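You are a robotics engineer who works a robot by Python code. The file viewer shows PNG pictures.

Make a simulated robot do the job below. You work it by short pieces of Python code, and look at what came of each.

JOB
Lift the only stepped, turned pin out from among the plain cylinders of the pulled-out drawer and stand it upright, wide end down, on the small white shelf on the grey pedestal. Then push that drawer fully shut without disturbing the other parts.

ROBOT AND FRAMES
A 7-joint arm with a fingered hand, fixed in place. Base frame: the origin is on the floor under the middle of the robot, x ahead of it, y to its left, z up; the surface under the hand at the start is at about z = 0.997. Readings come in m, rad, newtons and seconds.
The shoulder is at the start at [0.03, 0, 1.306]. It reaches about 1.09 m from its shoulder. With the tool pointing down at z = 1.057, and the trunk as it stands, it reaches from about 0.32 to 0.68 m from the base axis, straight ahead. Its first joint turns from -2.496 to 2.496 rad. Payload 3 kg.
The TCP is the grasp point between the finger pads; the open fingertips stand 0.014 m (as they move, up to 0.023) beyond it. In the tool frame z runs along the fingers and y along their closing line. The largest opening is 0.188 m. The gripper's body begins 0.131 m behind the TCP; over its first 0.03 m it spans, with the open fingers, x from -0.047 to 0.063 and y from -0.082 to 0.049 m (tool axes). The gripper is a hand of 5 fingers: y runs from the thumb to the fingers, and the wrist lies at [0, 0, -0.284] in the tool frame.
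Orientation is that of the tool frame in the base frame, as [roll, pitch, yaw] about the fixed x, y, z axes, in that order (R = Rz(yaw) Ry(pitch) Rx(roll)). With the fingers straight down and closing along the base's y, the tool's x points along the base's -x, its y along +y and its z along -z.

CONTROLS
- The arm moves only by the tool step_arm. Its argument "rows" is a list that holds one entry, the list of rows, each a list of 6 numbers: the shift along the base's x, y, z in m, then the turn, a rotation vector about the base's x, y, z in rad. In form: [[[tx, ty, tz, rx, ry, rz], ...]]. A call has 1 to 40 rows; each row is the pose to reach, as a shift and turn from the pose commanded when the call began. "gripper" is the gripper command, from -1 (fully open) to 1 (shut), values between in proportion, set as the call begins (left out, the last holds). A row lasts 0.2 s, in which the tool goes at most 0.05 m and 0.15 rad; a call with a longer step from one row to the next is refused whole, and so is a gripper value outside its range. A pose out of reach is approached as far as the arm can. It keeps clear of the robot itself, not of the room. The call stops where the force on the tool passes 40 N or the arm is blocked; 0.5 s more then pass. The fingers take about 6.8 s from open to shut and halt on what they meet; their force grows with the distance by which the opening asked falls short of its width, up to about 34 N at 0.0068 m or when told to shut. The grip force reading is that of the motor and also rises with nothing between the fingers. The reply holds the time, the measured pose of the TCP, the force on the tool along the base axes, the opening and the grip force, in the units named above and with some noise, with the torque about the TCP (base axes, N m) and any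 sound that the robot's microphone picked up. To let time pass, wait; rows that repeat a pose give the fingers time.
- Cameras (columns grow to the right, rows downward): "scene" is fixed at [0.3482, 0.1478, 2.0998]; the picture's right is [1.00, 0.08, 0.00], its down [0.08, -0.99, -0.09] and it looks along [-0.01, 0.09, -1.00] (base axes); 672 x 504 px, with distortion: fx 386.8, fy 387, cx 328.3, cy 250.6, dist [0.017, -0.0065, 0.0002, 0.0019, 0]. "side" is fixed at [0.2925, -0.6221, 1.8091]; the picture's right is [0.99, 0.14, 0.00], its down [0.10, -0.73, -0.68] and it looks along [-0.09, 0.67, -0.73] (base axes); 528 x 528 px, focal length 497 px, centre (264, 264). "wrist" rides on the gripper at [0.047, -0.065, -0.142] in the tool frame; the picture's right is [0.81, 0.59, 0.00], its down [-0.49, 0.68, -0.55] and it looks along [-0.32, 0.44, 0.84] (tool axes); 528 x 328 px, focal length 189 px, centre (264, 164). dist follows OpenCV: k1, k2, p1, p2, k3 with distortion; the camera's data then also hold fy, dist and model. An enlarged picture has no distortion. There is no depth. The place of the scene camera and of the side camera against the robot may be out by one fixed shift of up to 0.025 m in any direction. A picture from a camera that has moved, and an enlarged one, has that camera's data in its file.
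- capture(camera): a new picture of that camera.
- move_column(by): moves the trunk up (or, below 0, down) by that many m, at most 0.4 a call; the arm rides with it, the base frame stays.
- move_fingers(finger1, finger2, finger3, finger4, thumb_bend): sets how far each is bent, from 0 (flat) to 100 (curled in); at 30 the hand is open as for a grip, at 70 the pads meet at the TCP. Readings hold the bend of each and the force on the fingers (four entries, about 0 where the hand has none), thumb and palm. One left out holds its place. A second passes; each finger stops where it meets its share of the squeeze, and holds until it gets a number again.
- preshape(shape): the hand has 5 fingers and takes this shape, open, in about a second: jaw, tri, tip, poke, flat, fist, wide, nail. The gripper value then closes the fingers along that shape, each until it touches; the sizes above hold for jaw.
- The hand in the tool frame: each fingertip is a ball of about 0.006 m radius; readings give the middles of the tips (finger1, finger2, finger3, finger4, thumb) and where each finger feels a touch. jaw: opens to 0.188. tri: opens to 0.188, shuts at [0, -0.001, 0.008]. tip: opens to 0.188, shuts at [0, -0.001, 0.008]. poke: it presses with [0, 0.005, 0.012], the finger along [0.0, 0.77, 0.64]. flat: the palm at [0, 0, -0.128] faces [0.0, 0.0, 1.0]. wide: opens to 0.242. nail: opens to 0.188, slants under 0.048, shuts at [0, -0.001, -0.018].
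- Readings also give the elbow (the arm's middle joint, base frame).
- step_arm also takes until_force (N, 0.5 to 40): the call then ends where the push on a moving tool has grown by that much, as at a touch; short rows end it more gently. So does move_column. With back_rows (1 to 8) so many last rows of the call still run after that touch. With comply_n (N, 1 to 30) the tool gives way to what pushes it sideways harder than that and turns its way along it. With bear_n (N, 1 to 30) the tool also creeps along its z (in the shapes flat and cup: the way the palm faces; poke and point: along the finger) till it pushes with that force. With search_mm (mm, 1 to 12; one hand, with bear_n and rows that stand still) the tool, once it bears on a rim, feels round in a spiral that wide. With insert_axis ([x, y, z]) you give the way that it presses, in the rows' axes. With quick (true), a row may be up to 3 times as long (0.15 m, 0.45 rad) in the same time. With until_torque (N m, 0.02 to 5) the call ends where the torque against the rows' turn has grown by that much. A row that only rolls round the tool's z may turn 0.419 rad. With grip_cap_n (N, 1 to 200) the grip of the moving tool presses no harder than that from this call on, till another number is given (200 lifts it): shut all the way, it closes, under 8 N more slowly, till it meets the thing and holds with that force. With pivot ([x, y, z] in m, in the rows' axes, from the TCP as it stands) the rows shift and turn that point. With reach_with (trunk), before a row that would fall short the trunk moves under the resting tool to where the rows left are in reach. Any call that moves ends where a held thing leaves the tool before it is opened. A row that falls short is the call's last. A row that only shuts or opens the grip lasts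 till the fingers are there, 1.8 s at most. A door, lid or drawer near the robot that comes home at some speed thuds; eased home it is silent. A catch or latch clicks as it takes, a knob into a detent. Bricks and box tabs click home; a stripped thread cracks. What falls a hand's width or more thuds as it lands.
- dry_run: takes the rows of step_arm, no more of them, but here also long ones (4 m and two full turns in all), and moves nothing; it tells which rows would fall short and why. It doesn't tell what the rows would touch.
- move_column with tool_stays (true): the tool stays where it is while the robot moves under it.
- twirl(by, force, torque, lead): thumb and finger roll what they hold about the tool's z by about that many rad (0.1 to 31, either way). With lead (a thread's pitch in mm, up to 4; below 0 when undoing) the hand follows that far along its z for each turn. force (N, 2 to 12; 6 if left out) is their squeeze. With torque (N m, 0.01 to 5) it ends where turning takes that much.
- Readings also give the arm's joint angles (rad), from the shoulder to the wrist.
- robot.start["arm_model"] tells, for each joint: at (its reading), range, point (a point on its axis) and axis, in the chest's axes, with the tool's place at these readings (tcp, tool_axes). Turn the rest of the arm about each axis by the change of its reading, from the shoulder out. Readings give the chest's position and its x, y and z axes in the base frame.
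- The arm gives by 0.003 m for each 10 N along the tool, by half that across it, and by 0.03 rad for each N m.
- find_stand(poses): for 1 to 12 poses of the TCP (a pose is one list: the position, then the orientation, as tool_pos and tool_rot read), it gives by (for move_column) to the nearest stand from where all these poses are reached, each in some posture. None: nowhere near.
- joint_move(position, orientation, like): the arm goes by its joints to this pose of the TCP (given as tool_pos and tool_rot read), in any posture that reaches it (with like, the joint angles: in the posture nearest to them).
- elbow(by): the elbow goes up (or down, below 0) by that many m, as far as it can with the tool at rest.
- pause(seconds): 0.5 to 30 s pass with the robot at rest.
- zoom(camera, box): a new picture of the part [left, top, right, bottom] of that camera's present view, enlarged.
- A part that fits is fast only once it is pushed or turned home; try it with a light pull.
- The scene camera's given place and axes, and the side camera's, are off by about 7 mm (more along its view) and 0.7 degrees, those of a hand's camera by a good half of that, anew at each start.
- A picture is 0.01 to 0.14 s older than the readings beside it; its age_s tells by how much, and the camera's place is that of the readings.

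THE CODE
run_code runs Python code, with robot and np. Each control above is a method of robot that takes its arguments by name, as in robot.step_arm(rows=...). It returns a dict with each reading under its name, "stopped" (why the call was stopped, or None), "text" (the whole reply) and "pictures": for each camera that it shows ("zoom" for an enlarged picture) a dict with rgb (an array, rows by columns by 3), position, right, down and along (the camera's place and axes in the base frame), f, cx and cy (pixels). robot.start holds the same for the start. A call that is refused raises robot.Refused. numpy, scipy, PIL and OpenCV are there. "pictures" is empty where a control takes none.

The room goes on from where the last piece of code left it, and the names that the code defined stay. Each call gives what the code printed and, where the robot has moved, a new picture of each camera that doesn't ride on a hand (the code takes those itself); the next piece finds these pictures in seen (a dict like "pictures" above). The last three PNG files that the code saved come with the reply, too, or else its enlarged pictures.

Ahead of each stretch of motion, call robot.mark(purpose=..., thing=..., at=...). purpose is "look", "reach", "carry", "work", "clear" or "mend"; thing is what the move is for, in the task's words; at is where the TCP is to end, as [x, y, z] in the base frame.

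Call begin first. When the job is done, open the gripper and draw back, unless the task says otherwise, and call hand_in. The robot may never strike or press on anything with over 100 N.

Request:
begin()

```text
The code runs in /workdir/runs/start0.
clock: 0.0
tool_pos: [0.5144, 0.2413, 1.213]
tool_rot: [3.141, 0.001, 3.142]
ft_force: [0.4, -0.8, 0.8]
torque: [0.0, -0.01, 0.02]
grip_width: 0.188
gripper_force: 0.1
shape: jaw
bend: [30.0, 30.0, 30.0, 30.0, 30.0]
finger forces: [0.1, 0.0, 0.1, 0.0, 0.1, 0.0]
fingertips: [[0.0956, -0.0314, 0.0076], [0.0595, 0.0811, 0.0079], [-0.0589, 0.081, 0.008], [-0.0952, -0.0315, 0.0079], [-0.0005, -0.0995, 0.0078]]
joint angles: [-0.332, 0.291, -0.108, 0.271, 0.148, 0.393, -1.131]
elbow: [0.3555, 0.1681, 1.64]
trunk travel left (down, up): [-0.415, 0.075]
chest position: [-0.0002, 0.0003, 1.3914]
chest axes: [[1.0, 0.0002, 0.0], [-0.0002, 1.0, 0.0], [0.0, 0.0, 1.0]]
at 0 s; pictures: scene, side
```

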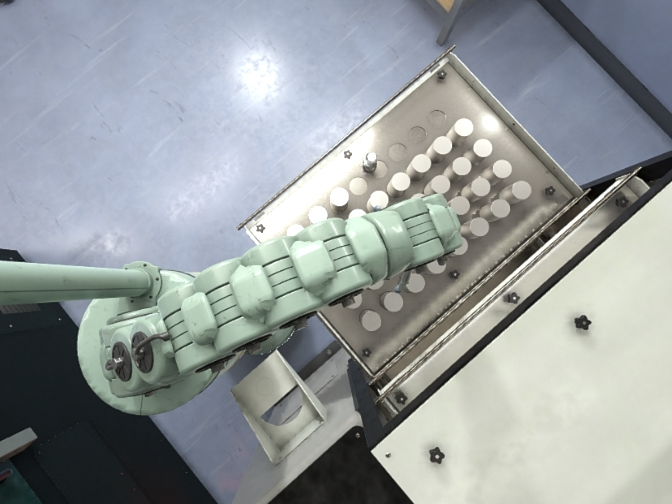

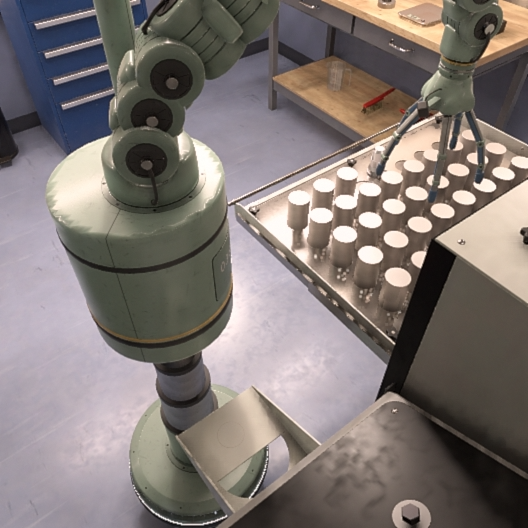

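```python
from PIL import Image
import json
s=robot.start
print({k:v for k,v in s.items() if k not in('pictures','text')})
def save(p,n):
    Image.fromarray(np.asarray(p['rgb']).astype(np.uint8)).save(n)
def info(p): return {k:v for k,v in p.items() if k!='rgb'}
for k,p in s['pictures'].items(): print(k,info(p))
z1=robot.zoom(camera='scene',box=[330,125,420,215])['pictures']['zoom'];save(z1,'z1.png');print(info(z1),z1['rgb'].shape)
z2=robot.zoom(camera='side',box=[335,120,425,210])['pictures']['zoom'];save(z2,'z2.png');print(info(z2),z2['rgb'].shape)
w=robot.capture(camera='wrist')['pictures']['wrist'];save(w,'w.png');print(info(w))
```

```text
{'stopped': None, 'clock': 0.0, 'tool_pos': [0.5144, 0.2413, 1.213], 'tool_rot': [3.141, 0.001, 3.142], 'ft_force': [0.4, -0.8, 0.8], 'torque': [0.0, -0.01, 0.02], 'grip_width': 0.188, 'gripper_force': 0.1, 'shape': 'jaw', 'bend': [30.0, 30.0, 30.0, 30.0, 30.0], 'finger forces': [0.1, 0.0, 0.1, 0.0, 0.1, 0.0], 'fingertips': [[0.0956, -0.0314, 0.0076], [0.0595, 0.0811, 0.0079], [-0.0589, 0.081, 0.008], [-0.0952, -0.0315, 0.0079], [-0.0005, -0.0995, 0.0078]], 'joint angles': [-0.332, 0.291, -0.108, 0.271, 0.148, 0.393, -1.131], 'elbow': [0.3555, 0.1681, 1.64], 'trunk travel left (down, up)': [-0.415, 0.075], 'chest position': [-0.0002, 0.0003, 1.3914], 'chest axes': [[1.0, 0.0002, 0.0], [-0.0002, 1.0, 0.0], [0.0, 0.0, 1.0]], 'arm_model': {'at': [-0.33161, 0.2913, -0.10769, 0.27018, 0.1487, 0.39322, -1.13028], 'range': [[-2.46091, 2.46091], [-0.41888, 0.64577], [-0.62832, 0.62832], [-0.29671, 0.64577], [-2.86234, 2.86234], [-0.68068, 0.68068], [-3.00197, 3.00197]], 'point': [[0.03, 0.0, -0.085], [0.078, 0.0165, 0.1087], [0.1635, 0.0529, 0.1862], [0.3549, 0.1668, 0.2496], [0.4055, 0.1907, 0.2265], [0.5125, 0.2411, 0.1062], [0.5124,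 0.2411, 0.0462]], 'axis': [[0.0, 0.0, -1.0], [-0.9765, 2.8366, 0.0], [1.2135, 0.4178, -1.5339], [-1.8917, 3.4815, -0.5484], [0.8362, 0.3943, -0.3813], [-1.2795, 2.7135, -0.0002], [-0.0002, -0.0002, -1.0]], 'slides': [False, False, False, False, False, False, False], 'tcp': [0.5124, 0.241, -0.1776], 'tool_axes': [[-1.0, -0.0001, 0.0002], [-0.0001, 1.0, -0.0002], [-0.0002, -0.0002, -1.0]]}}
scene {'position': array([0.3482, 0.1478, 2.0998]), 'right': array([0.9964, 0.0845, 0.    ]), 'down': array([ 0.0841, -0.9922, -0.0925]), 'along': array([-0.0078,  0.0922, -0.9957]), 'f': 386.8, 'cx': 328.3, 'cy': 250.6, 'fy': 387.0, 'dist': array([ 0.017 , -0.0065,  0.0002,  0.0019,  0.    ]), 'model': 'radial', 'age_s': 0.019}
wrist {'position': array([0.4648, 0.1751, 1.3538]), 'right': array([-8.085e-01,  5.885e-01,  4.000e-04]), 'down': array([0.4933, 0.6773, 0.5458]), 'along': array([ 0.3209,  0.4415, -0.8379]), 'f': 188.9, 'cx': 264.0, 'cy': 164.0, 'age_s': 0.02}
side {'position': array([ 0.2925, -0.6221,  1.8091]), 'right': array([0.9905, 0.1376, 0.    ]), 'down': array([ 0.101 , -0.7264, -0.6798]), 'along': array([-0.0936,  0.6733, -0.7334]), 'f': 497.4, 'cx': 264.0, 'cy': 264.0, 'age_s': 0.035}
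{'position': array([0.3482, 0.1478, 2.0998]), 'right': array([0.9964, 0.0845, 0.    ]), 'down': array([ 0.0841, -0.9922, -0.0925]), 'along': array([-0.0078,  0.0922, -0.9957]), 'f': 2177.3, 'cx': 74.0, 'cy': 705.5, 'age_s': 0.019} (506, 672, 3)
{'position': array([ 0.2925, -0.6221,  1.8091]), 'right': array([0.9905, 0.1376, 0.    ]), 'down': array([ 0.101 , -0.7264, -0.6798]), 'along': array([-0.0936,  0.6733, -0.7334]), 'f': 2918.1, 'cx': -416.5, 'cy': 844.8, 'age_s': 0.035} (528, 528, 3)
{'position': array([0.4648, 0.1751, 1.3538]), 'right': array([-8.085e-01,  5.885e-01,  4.000e-04]), 'down': array([0.4933, 0.6773, 0.5458]), 'along': array([ 0.3209,  0.4415, -0.8379]), 'f': 188.9, 'cx': 264.0, 'cy': 164.0, 'age_s': 0.02}
at 0 s; pictures: z1.png, z2.png, w.png
```

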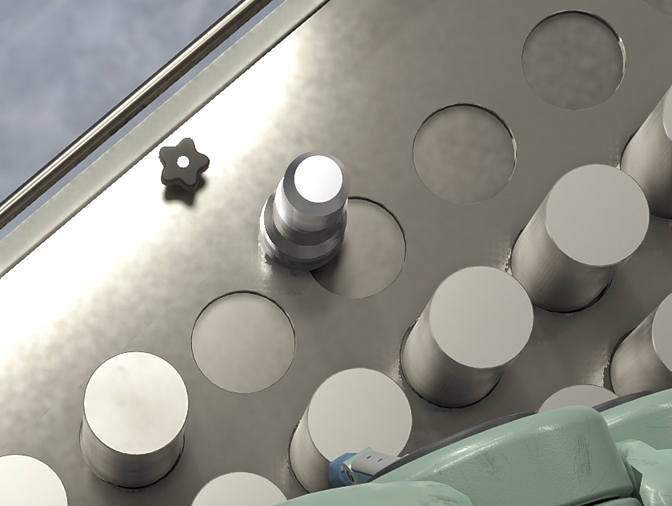

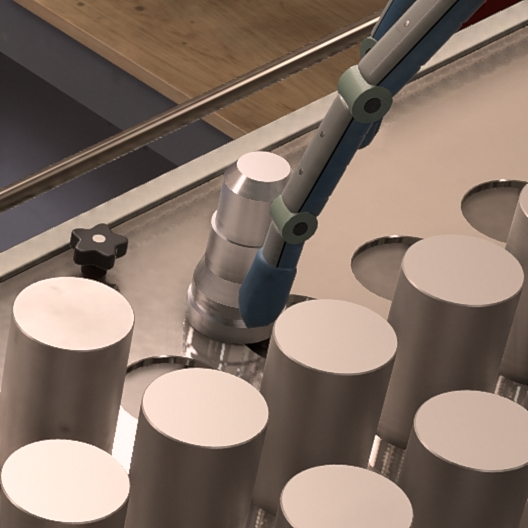

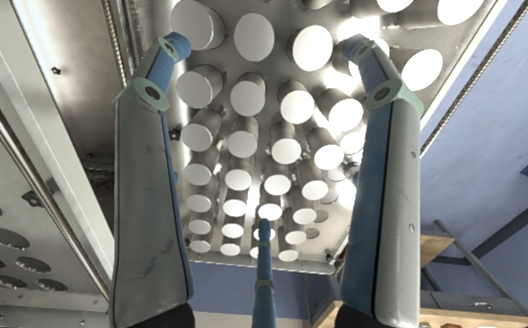

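```python
def Z(cam,box,n):
    p=robot.zoom(camera=cam,box=box)['pictures']['zoom'];save(p,n);print(n,p['f'],p['cx'],p['cy'],p['rgb'].shape);return p
z3=Z('scene',[200,330,380,490],'z3.png')
z4=Z('side',[160,360,340,528],'z4.png')
z5=Z('scene',[0,0,672,504],'z5.png')
```

```text
z3.png 1232.5 458.1 -252.5 (506, 672, 3)
z4.png 1459.0 305.1 -246.4 (528, 528, 3)
z5.png 390.3 329.9 251.4 (506, 672, 3)
at 0 s; pictures: z3.png, z4.png, z5.png
```

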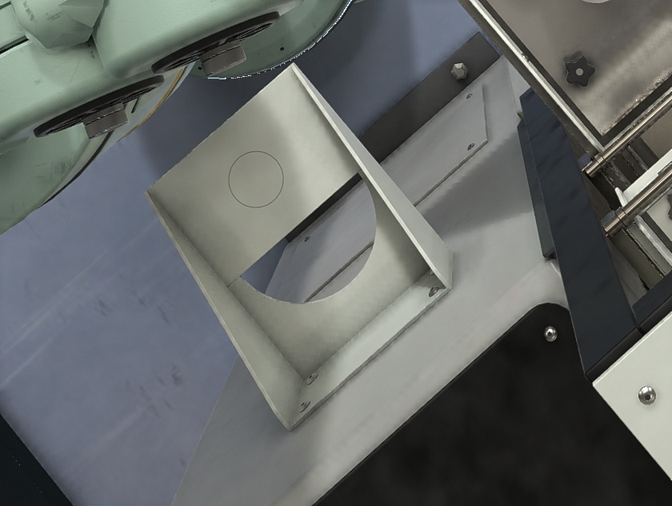

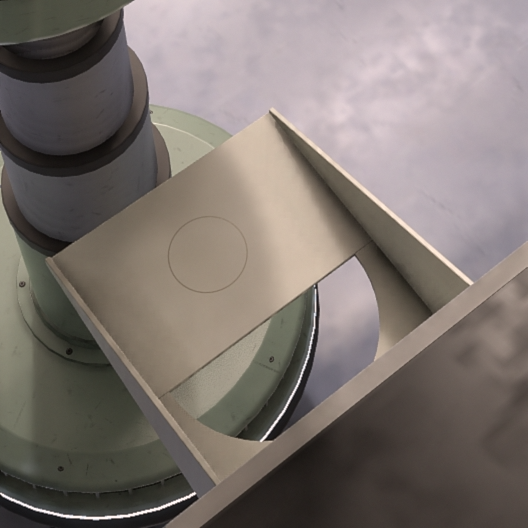

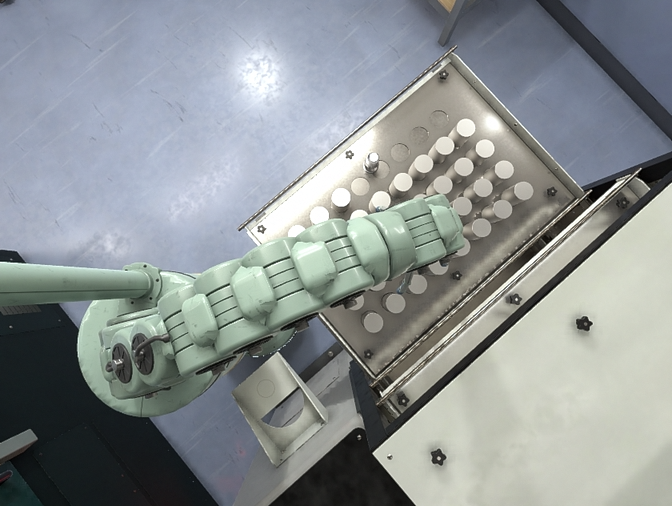

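```python
import cv2
def ray(p,u,v):
    if 'dist' in p:
        K=np.array([[p['f'],0,p['cx']],[0,p.get('fy',p['f']),p['cy']],[0,0,1]])
        x,y=cv2.undistortPoints(np.array([[[u,v]]],float),K,np.array(p['dist']))[0,0]
    else: x,y=(u-p['cx'])/p['f'],(v-p['cy'])/p['f']
    d=x*np.array(p['right'])+y*np.array(p['down'])+np.array(p['along'])
    return np.array(p['position']),d/np.linalg.norm(d)
def tri(*obs):
    A=np.zeros((3,3));b=np.zeros(3);R=[ray(*o) for o in obs]
    for o,d in R:
        M=np.eye(3)-np.outer(d,d);A+=M;b+=M@o
    X=np.linalg.solve(A,b)
    return X.round(4),[round(float(np.linalg.norm(np.cross(X-o,d))),4) for o,d in R]
def onz(p,u,v,z):
    o,d=ray(p,u,v);return (o+d*(z-o[2])/d[2]).round(4)
def proj(p,X):
    d=np.array(X)-p['position'];z=d@p['along']
    return np.array([p['cx']+p['f']*(d@p['right'])/z,p['cy']+p['f']*(d@p['down'])/z])
print('pin top',tri((z1,317.5,179),(z2,263.5,167)))
print('knob',tri((z1,183,161),(z2,99,239)))
print('cyl A',tri((z1,135,402),(z2,73,313)))
print('cyl B',tri((z1,481,317),(z2,334,336)))
print('cyl C',tri((z1,597,214),(z2,462,270)))
print('cyl D',tri((z1,360,419),(z2,205,408)))
print('circle',tri((z3,256,179),(z4,207.5,254.5)))
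print('sh corner1',tri((z3,294,63),(z4,272,110)))
print('sh corner2',tri((z3,146,192),(z4,49,260)))
print('sh hole1',tri((z3,359,173),(z4,355,255)))
print('sh hole2',tri((z3,240,276),(z4,168,394)))
z6=Z('scene',[225,170,345,260],'z6.png')
z7=Z('side',[215,160,335,280],'z7.png')
z8=Z('scene',[400,30,520,120],'z8.png')
```

```text
pin top (array([0.4385, 0.5117, 1.0627]), [0.0015, 0.0015])
knob (array([0.3735, 0.5374, 0.9997]), [0.0015, 0.0015])
cyl A (array([0.358 , 0.3936, 1.0622]), [0.0009, 0.0009])
cyl B (array([0.5044, 0.4651, 1.0114]), [0.0252, 0.0252])
cyl C (array([0.5622, 0.524 , 1.0111]), [0.023, 0.023])
cyl D (array([0.4473, 0.4077, 1.0091]), [0.025, 0.025])
circle (array([ 0.166 , -0.1913,  0.8042]), [0.0036, 0.0036])
sh corner1 (array([ 0.1937, -0.0721,  0.8045]), [0.0033, 0.0033])
sh corner2 (array([ 0.0563, -0.2126,  0.8087]), [0.0035, 0.0035])
sh hole1 (array([ 0.2702, -0.1766,  0.8029]), [0.0037, 0.0037])
sh hole2 (array([ 0.1581, -0.2889,  0.8018]), [0.0045, 0.0045])
z6.png 2166.0 578.5 451.8 (506, 672, 3)
z7.png 2188.6 215.6 457.6 (528, 528, 3)
z8.png 2181.3 -400.3 1236.5 (506, 672, 3)
at 0 s; pictures: z6.png, z7.png, z8.png
```

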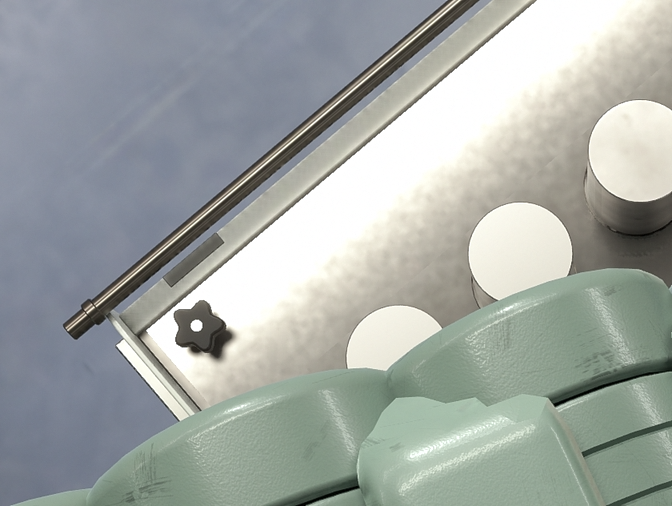

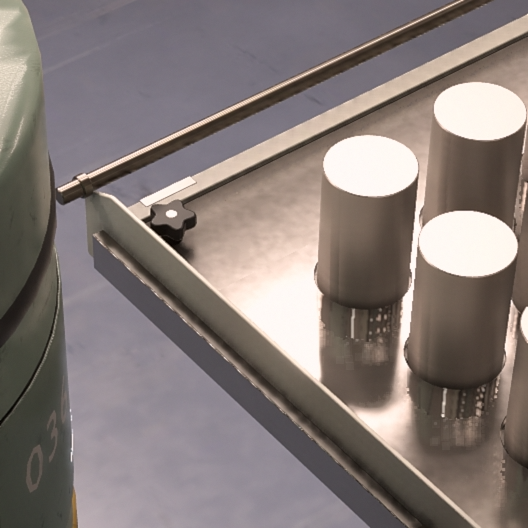

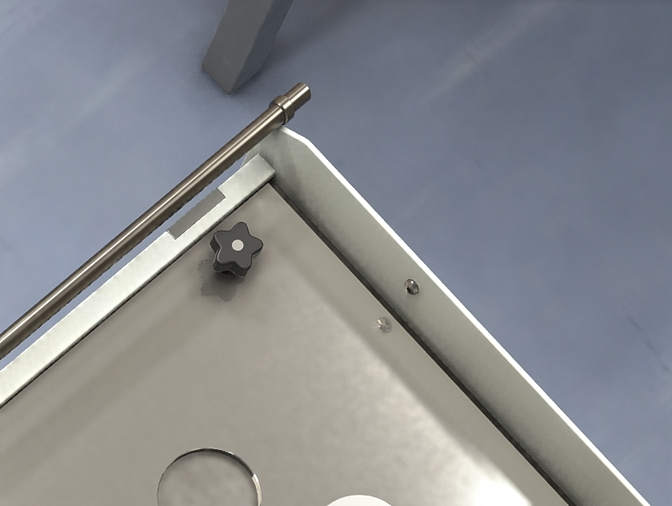

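```python
from scipy.spatial.transform import Rotation as Rot
def Rm(r): return Rot.from_euler('xyz',r['tool_rot']).as_matrix()
def tips(r): return np.array(r['tool_pos'])+np.array(r['fingertips'])@Rm(r).T
T=tips(s);print(T)
from PIL import ImageDraw
def draw(p,pts,n,col=(255,0,0)):
    im=Image.fromarray(np.asarray(p['rgb']).astype(np.uint8));d=ImageDraw.Draw(im)
    for i,X in enumerate(pts):
        u,v=proj(p,X);d.ellipse([u-2,v-2,u+2,v+2],fill=col);d.text((u+4,v),str(i),fill=col)
    im.save(n)
z9=Z('side',[370,90,500,220],'z9.png');draw(z9,T,'z9.png');print([proj(z9,t).round(1) for t in T])
z10=Z('scene',[360,180,490,305],'z10.png');draw(z10,T,'z10.png');print([proj(z10,t).round(1) for t in T])
z11=Z('wrist',[150,0,450,328],'z11.png')
```

```text
[[0.41882046 0.20986557 1.2052858 ]
 [0.45487485 0.32238043 1.20508857]
 [0.57327492 0.32232872 1.20510691]
 [0.60962069 0.20984347 1.20517654]
 [0.51494839 0.14180486 1.20514154]]
z9.png 2020.2 -430.5 706.7 (528, 528, 3)
[array([ 57.8, 337.6]), array([121.8, 214.7]), array([352.7, 232.5]), array([459., 371.]), array([271.6, 443.8])]
z10.png 1567.4 -54.1 285.5 (506, 672, 3)
[array([ 78.2, 332.9]), array([155.3, 144.5]), array([359.8, 161.7]), array([411.5, 361.2]), array([238. , 466.6])]
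z11.png 188.9 264.0 164.0 (328, 528, 3)
at 0 s; pictures: z9.png, z10.png, z11.png
```

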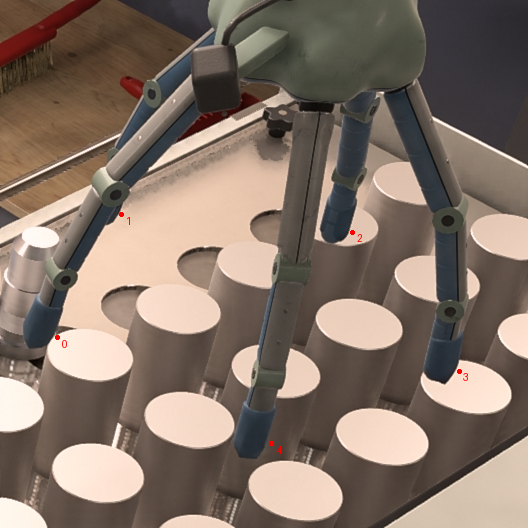

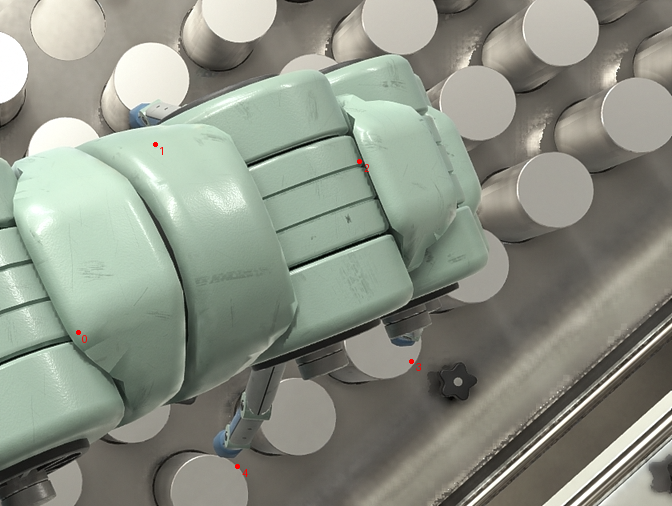

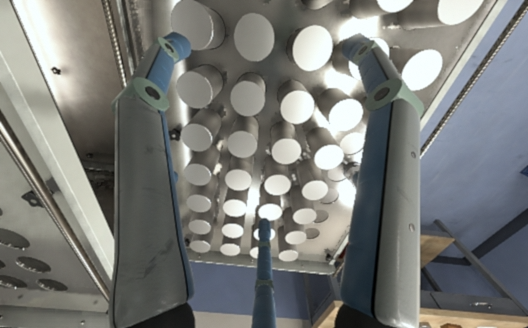

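```python
sc=s['pictures']['scene'];sd=s['pictures']['side']
pix=[(295,234),(318,214),(339,196),(357,218),(379,199),(400,181),(422,163),(443,145),(463,127),(483,148),(462,166),(441,184),(502,168),(481,187),(460,206),(521,190),(500,208),(479,227),(371,321),(393,302)]
C0=np.array([onz(sc,u,v,1.062) for u,v in pix]);print(C0)
from scipy.ndimage import map_coordinates,gaussian_filter
from scipy.optimize import least_squares
def projN(p,X):
    d=np.atleast_2d(X)-p['position'];z=d@p['along']
    return np.stack([p['cx']+p['f']*(d@p['right'])/z,p['cy']+p['f']*(d@p['down'])/z],-1)
def fitcirc(p,c,r0=0.025,rng=0.008,it=3,sign=-1):
    g=gaussian_filter(np.asarray(p['rgb']).astype(float).mean(2),0.8)
    c=np.array(c,float);r=r0
    for k in range(it):
        an=np.linspace(0,2*np.pi,72,endpoint=False);rr=np.linspace(r-rng,r+rng,81);P=[]
        for a in an:
            X=c+np.outer(rr,[np.cos(a),np.sin(a),0]);uv=projN(p,X)
            v=map_coordinates(g,[uv[:,1],uv[:,0]],order=1,mode='nearest');dv=np.gradient(gaussian_filter(v,1))*sign
            i=np.argmax(dv);P.append(X[i,:2])
        P=np.array(P)
        f=least_squares(lambda q:np.linalg.norm(P-q[:2],axis=1)-q[2],[c[0],c[1],r0],loss='cauchy',f_scale=0.0004)
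        c[:2]=f.x[:2];r=f.x[2];rng=max(rng*0.6,0.003)
    return c,r,(np.abs(f.fun)<0.0008).mean()
zs=Z('scene',[280,100,560,340],'a.png');zd=Z('side',[275,110,528,320],'b.png')
obsS=[];obsD=[]
for c in C0:
    a=fitcirc(zs,c);b=fitcirc(zd,a[0] if a[2]>.6 else c)
    obsS.append(a);obsD.append(b);print(a[0][:2].round(4),round(a[1],4),round(a[2],2),'|',b[0][:2].round(4),round(b[1],4),round(b[2],2))
draw(zs,[o[0] for o in obsS],'a.png');draw(zd,[o[0] for o in obsD],'b.png')
zw=Z('wrist',[160,0,460,270],'c.png')
draw(zw,C0+[0.0095,-0.011,0.009],'c.png')
```

```text
[[0.2465 0.2812 1.062 ]
 [0.3037 0.3411 1.062 ]
 [0.3565 0.3954 1.062 ]
 [0.4102 0.339  1.062 ]
 [0.4658 0.3963 1.062 ]
 [0.5192 0.4509 1.062 ]
 [0.5758 0.5062 1.062 ]
 [0.6299 0.5616 1.062 ]
 [0.6816 0.6171 1.062 ]
 [0.7394 0.5619 1.062 ]
 [0.6851 0.5067 1.062 ]
 [0.631  0.4518 1.062 ]
 [0.7936 0.5099 1.062 ]
 [0.7396 0.4524 1.062 ]
 [0.6858 0.3952 1.062 ]
 [0.8475 0.4529 1.062 ]
 [0.7934 0.3987 1.062 ]
 [0.7397 0.342  1.062 ]
 [0.4684 0.0671 1.062 ]
 [0.5229 0.1218 1.062 ]]
a.png 816.5 144.5 317.1 (506, 672, 3)
b.png 1038.0 -23.0 366.3 (528, 528, 3)
[0.2489 0.2828] 0.0252 0.58 | [0.2491 0.2856] 0.0257 0.93
[0.303  0.3382] 0.0254 0.78 | [0.3041 0.3401] 0.0257 0.88
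[0.3569 0.3936] 0.0253 0.97 | [0.3585 0.3946] 0.0255 0.92
[0.4123 0.3375] 0.0264 0.54 | [0.4131 0.3389] 0.0256 0.93
[0.4657 0.3948] 0.0253 0.81 | [0.4668 0.3939] 0.0257 0.86
[0.521  0.4501] 0.0254 0.97 | [0.5227 0.4485] 0.0257 0.78
[0.5739 0.506 ] 0.0254 0.9 | [0.575  0.5028] 0.025 0.6
[0.6282 0.561 ] 0.0255 0.99 | [0.6335 0.5566] 0.0234 0.47
[0.6835 0.617 ] 0.0255 0.99 | [0.6843 0.6111] 0.0244 0.46
[0.7384 0.5625] 0.0255 0.97 | [0.7404 0.5567] 0.0256 0.75
[0.6837 0.5065] 0.0256 0.96 | [0.6855 0.5017] 0.0259 0.62
[0.6296 0.4511] 0.0255 0.9 | [0.6313 0.4476] 0.0259 0.88
[0.7935 0.5079] 0.0256 0.99 | [0.7965 0.5001] 0.0272 0.57
[0.7383 0.4529] 0.0258 0.82 | [0.7397 0.4477] 0.0258 0.78
[0.6852 0.3972] 0.0256 0.83 | [0.686  0.3933] 0.026 0.75
[0.8485 0.4537] 0.0257 0.94 | [0.8498 0.4476] 0.016 0.46
[0.7938 0.3983] 0.0257 0.9 | [0.7966 0.3976] 0.0269 0.31
[0.7396 0.3427] 0.0258 0.96 | [0.7402 0.3411] 0.0282 0.33
[0.4689 0.0668] 0.0256 0.94 | [0.4673 0.0663] 0.0255 0.99
[0.5233 0.1221] 0.0257 0.93 | [0.5216 0.1209] 0.0249 0.62
c.png 229.5 208.1 199.2 (328, 528, 3)
at 0 s; pictures: a.png, b.png, c.png
```

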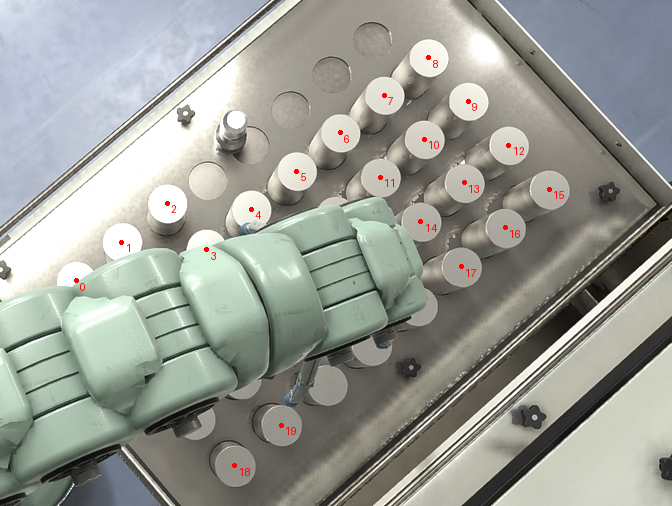

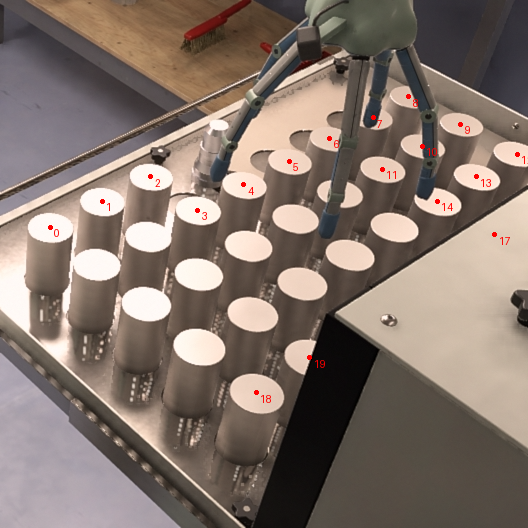

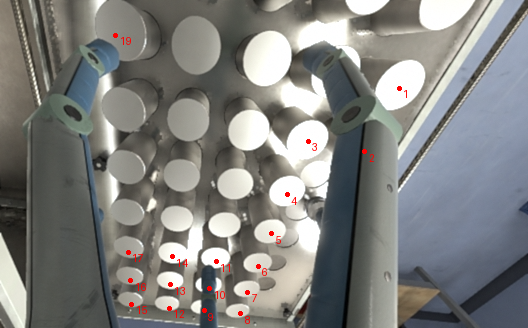

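```python
def zat(cam,X,half,base=None):
    p=base or s['pictures'][cam];u,v=proj(p,X)
    H,W=p['rgb'].shape[:2]
    box=[int(max(0,u-half)),int(max(0,v-half)),int(min(W,u+half)),int(min(H,v+half))]
    return robot.zoom(camera=cam,box=box)['pictures']['zoom']
def crop(p,X,h,k):
    u,v=proj(p,X);u0=int(u-h);v0=int(v-h)
    im=Image.fromarray(np.asarray(p['rgb']).astype(np.uint8)).crop((u0,v0,u0+2*h,v0+2*h)).resize((2*h*k,2*h*k),Image.BICUBIC)
    q=dict(p);q['rgb']=np.array(im);q['f']=p['f']*k;q['cx']=(p['cx']-u0)*k;q['cy']=(p['cy']-v0)*k;return q
off=np.array([0.0095,-0.011,0.009])
cs=[crop(zat('side',T[i]-off,44),T[i]-off,50,3) for i in (0,2,3,4)]+[crop(zat('scene',T[i]-off,42),T[i]-off,50,3) for i in (1,3,4)]
def sheet(cs,n,cols=4):
    h,w=cs[0]['rgb'].shape[:2];rows=(len(cs)+cols-1)//cols
    im=Image.new('RGB',(w*cols,h*rows))
    for i,c in enumerate(cs):
        t=Image.fromarray(c['rgb']);d=ImageDraw.Draw(t);d.line([w/2-6,h/2,w/2+6,h/2],fill='red');d.line([w/2,h/2-6,w/2,h/2+6],fill='red')
        im.paste(t,(w*(i%cols),h*(i//cols)))
    im.save(n)
sheet(cs,'a.png')
wq=crop(w,w['position']+w['along'],264,2);draw(wq,T,'b.png')
```

```text
at 0 s; pictures: a.png, b.png
```

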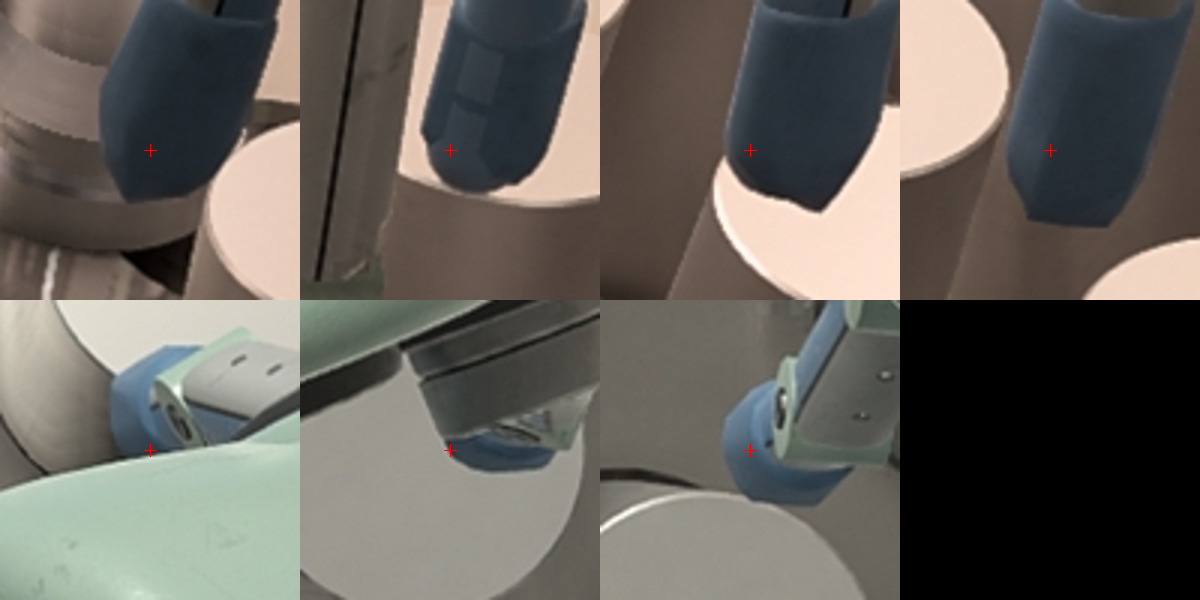

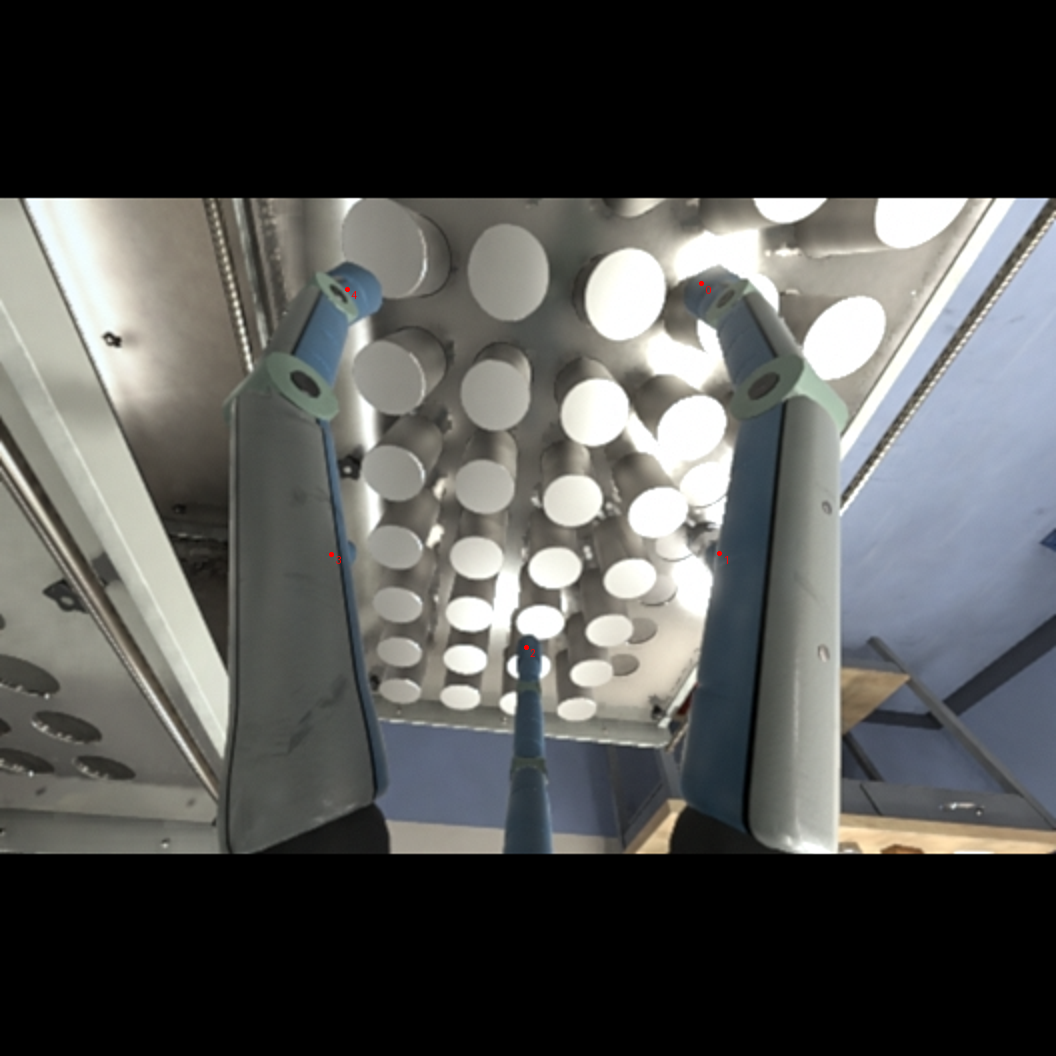

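```python
ij=[(0,0),(1,0),(2,0),(2,1),(3,1),(4,1),(5,1),(6,1),(7,1),(7,2),(6,2),(5,2),(7,3),(6,3),(5,3),(7,4),(6,4),(5,4),(0,4),(1,4)]
def G(g,i,j):
    a=np.array([np.cos(g[3]),np.sin(g[3]),0]);b=np.array([np.sin(g[3]),-np.cos(g[3]),0])
    return g[:3]+a*i*g[4]+b*j*g[5]
g0=np.array([0.249,0.284,1.062,np.radians(45.3),0.0777,0.078])
OB=[] # cam, pic, uv, kind, key, sigma(rad)
for (i,j),o in zip(ij,obsS):
    if o[2]>0.8: OB.append(('scene',zs,proj(zs,o[0]),'g',(i,j),0.0005))
for i in range(8):
  for j in range(5):
    if j==0 and i>2: continue
    c=G(g0,i,j);uv=proj(zd,c)
    if 20<uv[0]<505:
        o=fitcirc(zd,c-[0,0.001*i,0],r0=.0256,rng=0.006)
        if o[2]>0.74 and abs(o[1]-.0256)<.0006: OB.append(('side',zd,proj(zd,o[0]),'g',(i,j),0.0005))
wobs={(1,3):(508,272),(1,2):(625,294),(1,0):(845,337),(2,4):(389,376),(2,3):(495,394),(2,2):(594,412),(2,1):(692,429),(3,4):(393,473),(3,3):(485,487),(3,2):(573,500),(3,1):(658,512),(4,4):(396,547),(4,3):(476,557),(4,2):(554,568),(4,1):(630,578),(5,4):(398,604),(5,3):(470,613),(5,2):(540,622),(5,1):(609,630),(6,4):(399,651),(6,3):(465,659),(6,1):(591,673),(7,4):(401,690),(7,3):(461,697),(7,1):(577,709)}
for k,uv in wobs.items(): OB.append(('wrist',wq,np.array(uv,float),'g',k,0.004))
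for c,i,uv in zip(cs,(0,2,3,4,1,3,4),[(165,150),(176,143),(180,143),(173,160),(165,120),(195,125),(178,140)]):
    OB.append(('side' if c['position'][1]<0 else 'scene',c,np.array(uv,float),'f',T[i],0.0012 if c['position'][1]<0 else 0.002))
OB.append(('wrist',wq,np.array([529,647.]),'f',T[2],0.005))
free={'pin':[(z1,317.5,179),(z2,263.5,167)],'knob':[(z1,183,161),(z2,99,239)],'circle':[(z3,256,179),(z4,207.5,254.5)],'c1':[(z3,294,63),(z4,272,110)],'c2':[(z3,146,192),(z4,49,260)],'h1':[(z3,359,173),(z4,355,255)],'h2':[(z3,240,276),(z4,168,394)],'knob2':[(z6,195.5,325.5),(z7,171.5,213.5)],'barend':[(z6,70,331),(z7,60,197)],'barring':[(z6,92,312),(z7,84,185)]}
fk=list(free)
for k in fk:
    for (p,u,v),cn in zip(free[k],('scene','side')): OB.append((cn,p,np.array([u,v],float),'p',k,0.0008))
def corr(p,dp,dr):
    R=Rot.from_rotvec(dr).as_matrix();q=dict(p);q['position']=p['position']+dp
    for k in('right','down','along'): q[k]=R@p[k]
    return q
def camc(x,cn,p):
    if cn=='scene': return corr(p,x[0:3]+x[3:6],x[6:9])
    if cn=='side': return corr(p,x[0:3]+x[9:12],x[12:15])
    B=np.array([p['right'],p['down'],p['along']]).T
    return corr(p,B@x[15:18],B@x[18:21])
def res(x):
    r=[x[0:3]/0.015,x[3:6]/0.005,x[6:9]/0.008,x[9:12]/0.005,x[12:15]/0.008,x[15:18]/0.003,x[18:21]/0.005]
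    for cn,p,uv,kind,key,sg in OB:
        X=G(x[21:27],*key) if kind=='g' else key if kind=='f' else x[27+3*fk.index(key):30+3*fk.index(key)]
        r.append((proj(camc(x,cn,p),X)-uv)/p['f']/sg)
    return np.concatenate(r)
x0=np.concatenate([np.zeros(21),g0]+[tri(*free[k])[0] for k in fk])
F=least_squares(res,x0,loss='soft_l1',x_scale=0.01);X_=F.x
np.set_printoptions(suppress=True,precision=4,linewidth=150)
print(len(OB),np.sqrt((F.fun**2).mean()));print(X_[:21].reshape(-1,3));print(X_[21:27],np.degrees(X_[24]))
cov=np.sqrt(np.diag(np.linalg.inv(F.jac.T@F.jac)))
for i,k in enumerate(fk):print(k,X_[27+3*i:30+3*i],cov[27+3*i:30+3*i])
def CC(p):
    cn='scene' if abs(p['position'][2]-2.0998)<1e-3 else 'side' if abs(p['position'][1]+0.6221)<1e-3 else 'wrist'
    return camc(X_,cn,p)
```

```text
92 0.48744991555820355
[[ 0.0092 -0.0001 -0.0017]
 [ 0.001  -0.0006 -0.0024]
 [-0.0114  0.002  -0.0119]
 [-0.0001  0.0006  0.0022]
 [-0.001  -0.0017  0.0003]
 [-0.0012  0.0009 -0.0036]
 [-0.0023 -0.0042 -0.0081]]
[0.2603 0.2693 1.0747 0.7846 0.0758 0.0758] 44.95231119777266
pin [0.4475 0.4908 1.0759] [0.0014 0.0026 0.0025]
knob [0.3839 0.5163 1.0138] [0.0016 0.003  0.003 ]
circle [ 0.1756 -0.1995  0.8225] [0.0027 0.0029 0.0046]
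c1 [ 0.2035 -0.0822  0.8224] [0.0024 0.0025 0.0044]
c2 [ 0.0671 -0.2197  0.8249] [0.0032 0.0032 0.0047]
h1 [ 0.2781 -0.1858  0.8231] [0.0023 0.0027 0.0046]
h2 [ 0.1672 -0.2956  0.8211] [0.0029 0.0033 0.005 ]
knob2 [0.1521 0.2846 1.0149] [0.0022 0.0023 0.0027]
barend [0.0921 0.2758 1.027 ] [0.0025 0.0024 0.0027]
barring [0.103  0.2858 1.0286] [0.0025 0.0024 0.0027]
at 0 s; pictures: none, as the robot has not moved
```

```python
y1=Z('scene',[330,340,450,470],'a.png')
y2=Z('scene',[545,140,672,260],'b.png')
y3=Z('side',[290,180,528,440],'c.png')
```

```text
a.png 1514.3 95.9 -348.6 (506, 672, 3)
b.png 1643.0 -771.7 466.0 (506, 672, 3)
c.png 1010.1 -8.1 170.6 (528, 528, 3)
at 0 s; pictures: a.png, b.png, c.png
```

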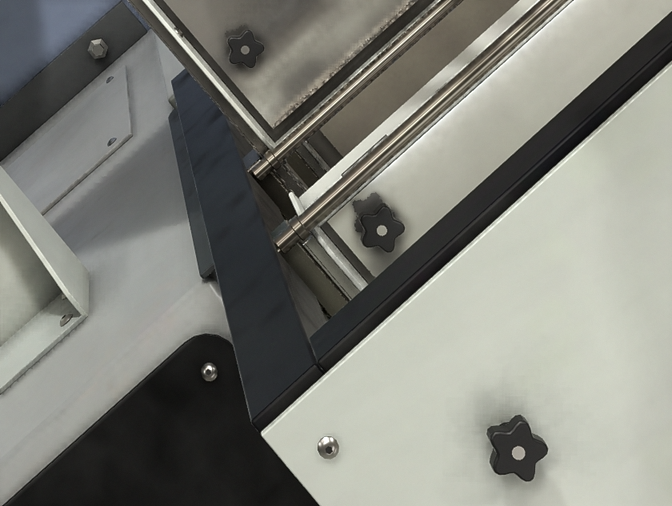

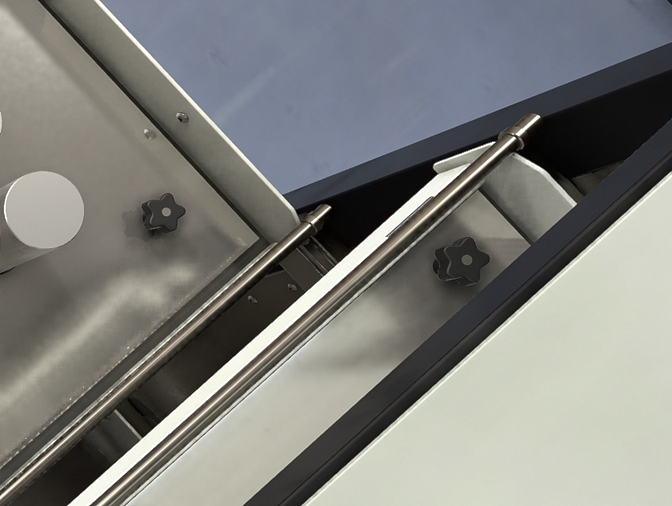

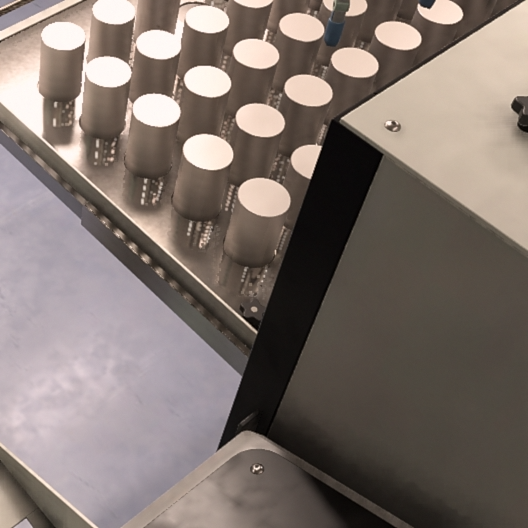

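```python
th=X_[24];A=np.array([np.cos(th),np.sin(th),0]);B=np.array([np.sin(th),-np.cos(th),0]);UP=np.array([0,0,1.])
def ab(X): X=np.array(X);return np.array([X@A,X@B,X[2]]).round(4)
def W(a,b,z): return a*A+b*B+z*UP
def T2(*o):
    X,e=tri(*[(CC(p),u,v) for p,u,v in o]);return X,ab(X),e
def O(p,u,v,z): return ab(onz(CC(p),u,v,z))
print('open bar rings',O(z6,92,312,1.028),O(z8,283,109,1.028),'ends',O(z6,70,331,1.028),O(z8,305,90,1.028))
print('open knobs',O(z6,195.5,325.5,1.0145),O(z8,237,244.5,1.0145),O(y1,245,49.5,1.0145),O(y2,166,212,1.0145))
L=O(z8,283,109,1.028)[0]-O(z6,92,312,1.028)[0]
from scipy.optimize import brentq
for nm,p1,p2,LL in(('upper',(299,229),(512,139),L),('lower',(270,161),(311,222),L),('upper knobs',(381.5,230.5),(467,259.5),O(z8,237,244.5,1.0145)[0]-O(z6,195.5,325.5,1.0145)[0])):
    z=brentq(lambda z:O(y2,*p2,z)[0]-O(y1,*p1,z)[0]-LL,0.3,1.6);print(nm,O(y1,*p1,z),O(y2,*p2,z))
print('cab screw',T2((y1,328,447),(y3,393,126)))
print('cab corner',T2((y1,261,432),(y3,340,121)))
print('ped screw',T2((y1,209,372),(y3,257.5,468.5)))
for i,k in enumerate(fk):print(k,ab(X_[27+3*i:30+3*i]))
print('label',T2((z6,223,243),(z7,197,184)),T2((z6,216,233),(z7,189,177)))
pin=X_[27:30].copy()
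def circ(c,r,n=48): an=np.linspace(0,2*np.pi,n);return np.array(c)+r*np.stack([np.cos(an),np.sin(an),0*an],1)
q1=crop(CC(z1),pin-[0,0,.04],80,5);q2=crop(CC(z2),pin-[0,0,.04],100,4)
save(q1,'a.png');save(q2,'b.png')
```

```text
open bar rings [ 0.2746 -0.13    1.028 ] [ 1.0558 -0.1289  1.028 ] ends [ 0.2602 -0.1298  1.028 ] [ 1.0712 -0.1292  1.028 ]
open knobs [ 0.3086 -0.0941  1.0145] [ 0.9974 -0.0938  1.0145] [0.3091 0.3606 1.0145] [0.998  0.3604 1.0145]
upper [0.2747 0.4188 1.2069] [1.0559 0.4174 1.2069]
lower [0.2734 0.4247 1.0323] [1.0546 0.424  1.0323]
upper knobs [0.3092 0.4538 1.196 ] [0.998  0.4533 1.196 ]
cab screw (array([ 0.4849, -0.1515,  1.374 ]), array([0.2361, 0.4498, 1.374 ]), [0.0001, 0.0001])
cab corner (array([ 0.4542, -0.1484,  1.371 ]), array([0.2166, 0.4259, 1.371 ]), [0.0001, 0.0001])
ped screw (array([ 0.457 , -0.2335,  1.0763]), array([0.1584, 0.4881, 1.0763]), [0.0001, 0.0001])
pin [ 0.6635 -0.0312  1.0759]
knob [ 0.6364 -0.0941  1.0138]
circle [-0.0167  0.2652  0.8225]
c1 [0.086  0.202  0.8224]
c2 [-0.1077  0.2029  0.8249]
h1 [0.0656 0.328  0.8231]
h2 [-0.0905  0.3273  0.8211]
knob2 [ 0.3087 -0.0939  1.0149]
barend [ 0.26   -0.1301  1.027 ]
barring [ 0.2749 -0.1295  1.0286]
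label (array([0.1594, 0.3301, 0.9989]), array([ 0.346 , -0.121 ,  0.9989]), [0.0001, 0.0001]) (array([0.1548, 0.335 , 0.9992]), array([ 0.3462, -0.1277,  0.9992]), [0.0005, 0.0005])
at 0 s; pictures: a.png, b.png
```

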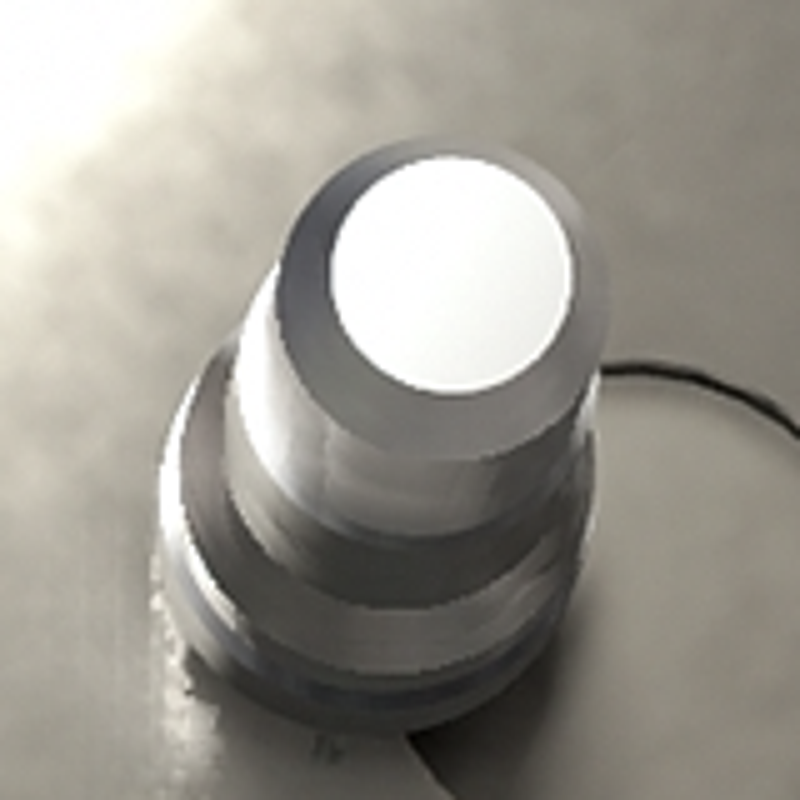

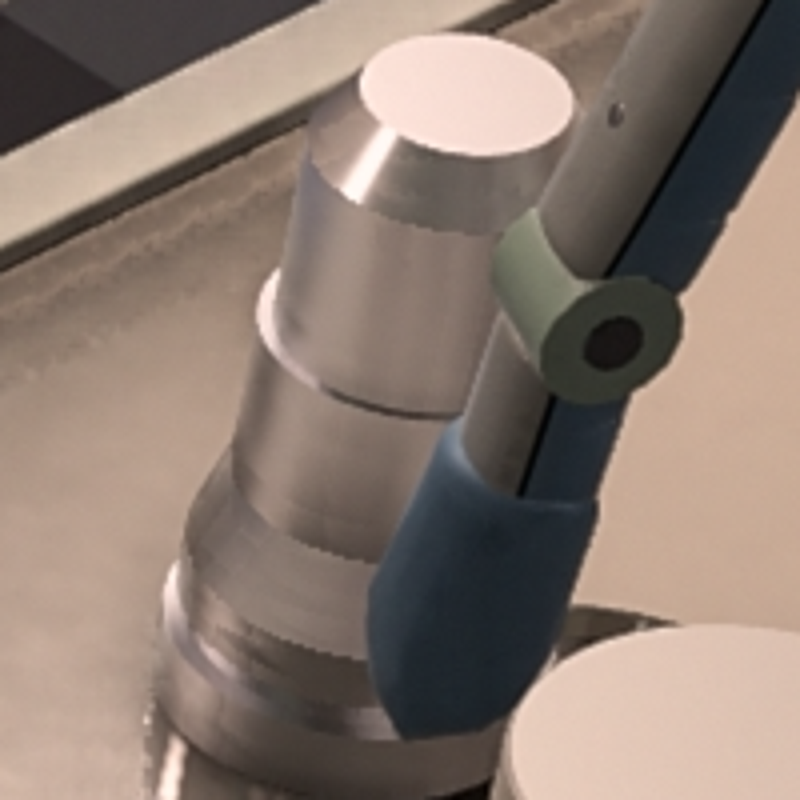

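```python
R0=np.diag([-1.,1,-1])
def eul(R): return list(Rot.from_matrix(R).as_euler('xyz'))
circle=X_[33:36].copy();print(circle)
grasp=np.array([pin[0],pin[1],1.062]);place=circle+[0,0,0.065]
def FS(*ps):
    r=robot.find_stand(poses=[[float(v) for v in list(p)+eul(R)] for p,R in ps]);return r['text']
print(FS((grasp,R0)));print(FS((grasp+[0,0,.12],R0)));print(FS((place,R0)));print(FS((place+[0,0,.1],R0)));print(FS((place+[0,0,.3],R0)))
print(FS((grasp,R0),(grasp+[0,0,.12],R0),(place,R0),(place+[0,0,.1],R0)))
p0=np.array(s['tool_pos'])
def DR(pts,p0,Rc=R0):
    rows=[[float(v) for v in list(np.array(p)-p0)+list(Rot.from_matrix(R@Rc.T).as_rotvec())] for p,R in pts]
    r=robot.dry_run(rows=[rows]);return r
r=DR([(grasp+[0,0,.1],R0),(grasp,R0),(grasp+[0,0,.12],R0),(W(0.2,0.27,1.18),R0),(W(0.1,0.28,1.1),R0),(place+[0,0,.1],R0),(place,R0)],p0);print(r)
# profile check
im=Image.fromarray(q2['rgb']);d=ImageDraw.Draw(im)
for dz,rr in((0,.0115),(.008,.016),(.031,.016),(.033,.0178),(.051,.0178),(.061,.0215),(.069,.0228),(.078,.0228)):
    d.line([tuple(x) for x in projN(q2,circ(pin-[0,0,dz],rr))[24:]],fill='red')
im.save('a.png')
print('gusset top',[ (z,O(z3,452,260,z),O(z3,290,429,z)) for z in (0.9,0.95,1.0)])
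```

```text
[ 0.1756 -0.1995  0.8225]
by: 0.0
by: 0.0
by: 0.0
by: -0.3
by: -0.1
by: None
{'stopped': None, 'text': 'would fall short: row 5, 6, 7 (row 5: joint 4 at its end (1 is at the shoulder); short by 0.054 m and 0.0 rad; another posture of the arm reaches the last pose; with reach_with the robot looks for a place from which the rows are in reach)\nfingertips at the last pose, as now bent (base frame): [[0.079, -0.231, 0.88], [0.115, -0.119, 0.88], [0.233, -0.119, 0.88], [0.269, -0.231, 0.88], [0.174, -0.3, 0.88]]', 'would fall short': 'row 5, 6, 7 (row 5: joint 4 at its end (1 is at the shoulder); short by 0.054 m and 0.0 rad; another posture of the arm reaches the last pose; with reach_with the robot looks for a place from which the rows are in reach)', 'fingertips at the last pose, as now bent (base frame)': [[0.079, -0.231, 0.88], [0.115, -0.119, 0.88], [0.233, -0.119, 0.88], [0.269, -0.231, 0.88], [0.174, -0.3, 0.88]], 'pictures': {}}
gusset top [(0.9, array([0.0982, 0.4357, 0.9   ]), array([-0.116 ,  0.4529,  0.9   ])), (0.95, array([0.109 , 0.4237, 0.95  ]), array([-0.0962,  0.4403,  0.95  ])), (1.0, array([0.1198, 0.4117, 1.    ]), array([-0.0764,  0.4275,  1.    ]))]
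at 0 s; pictures: scene, side, a.png
```

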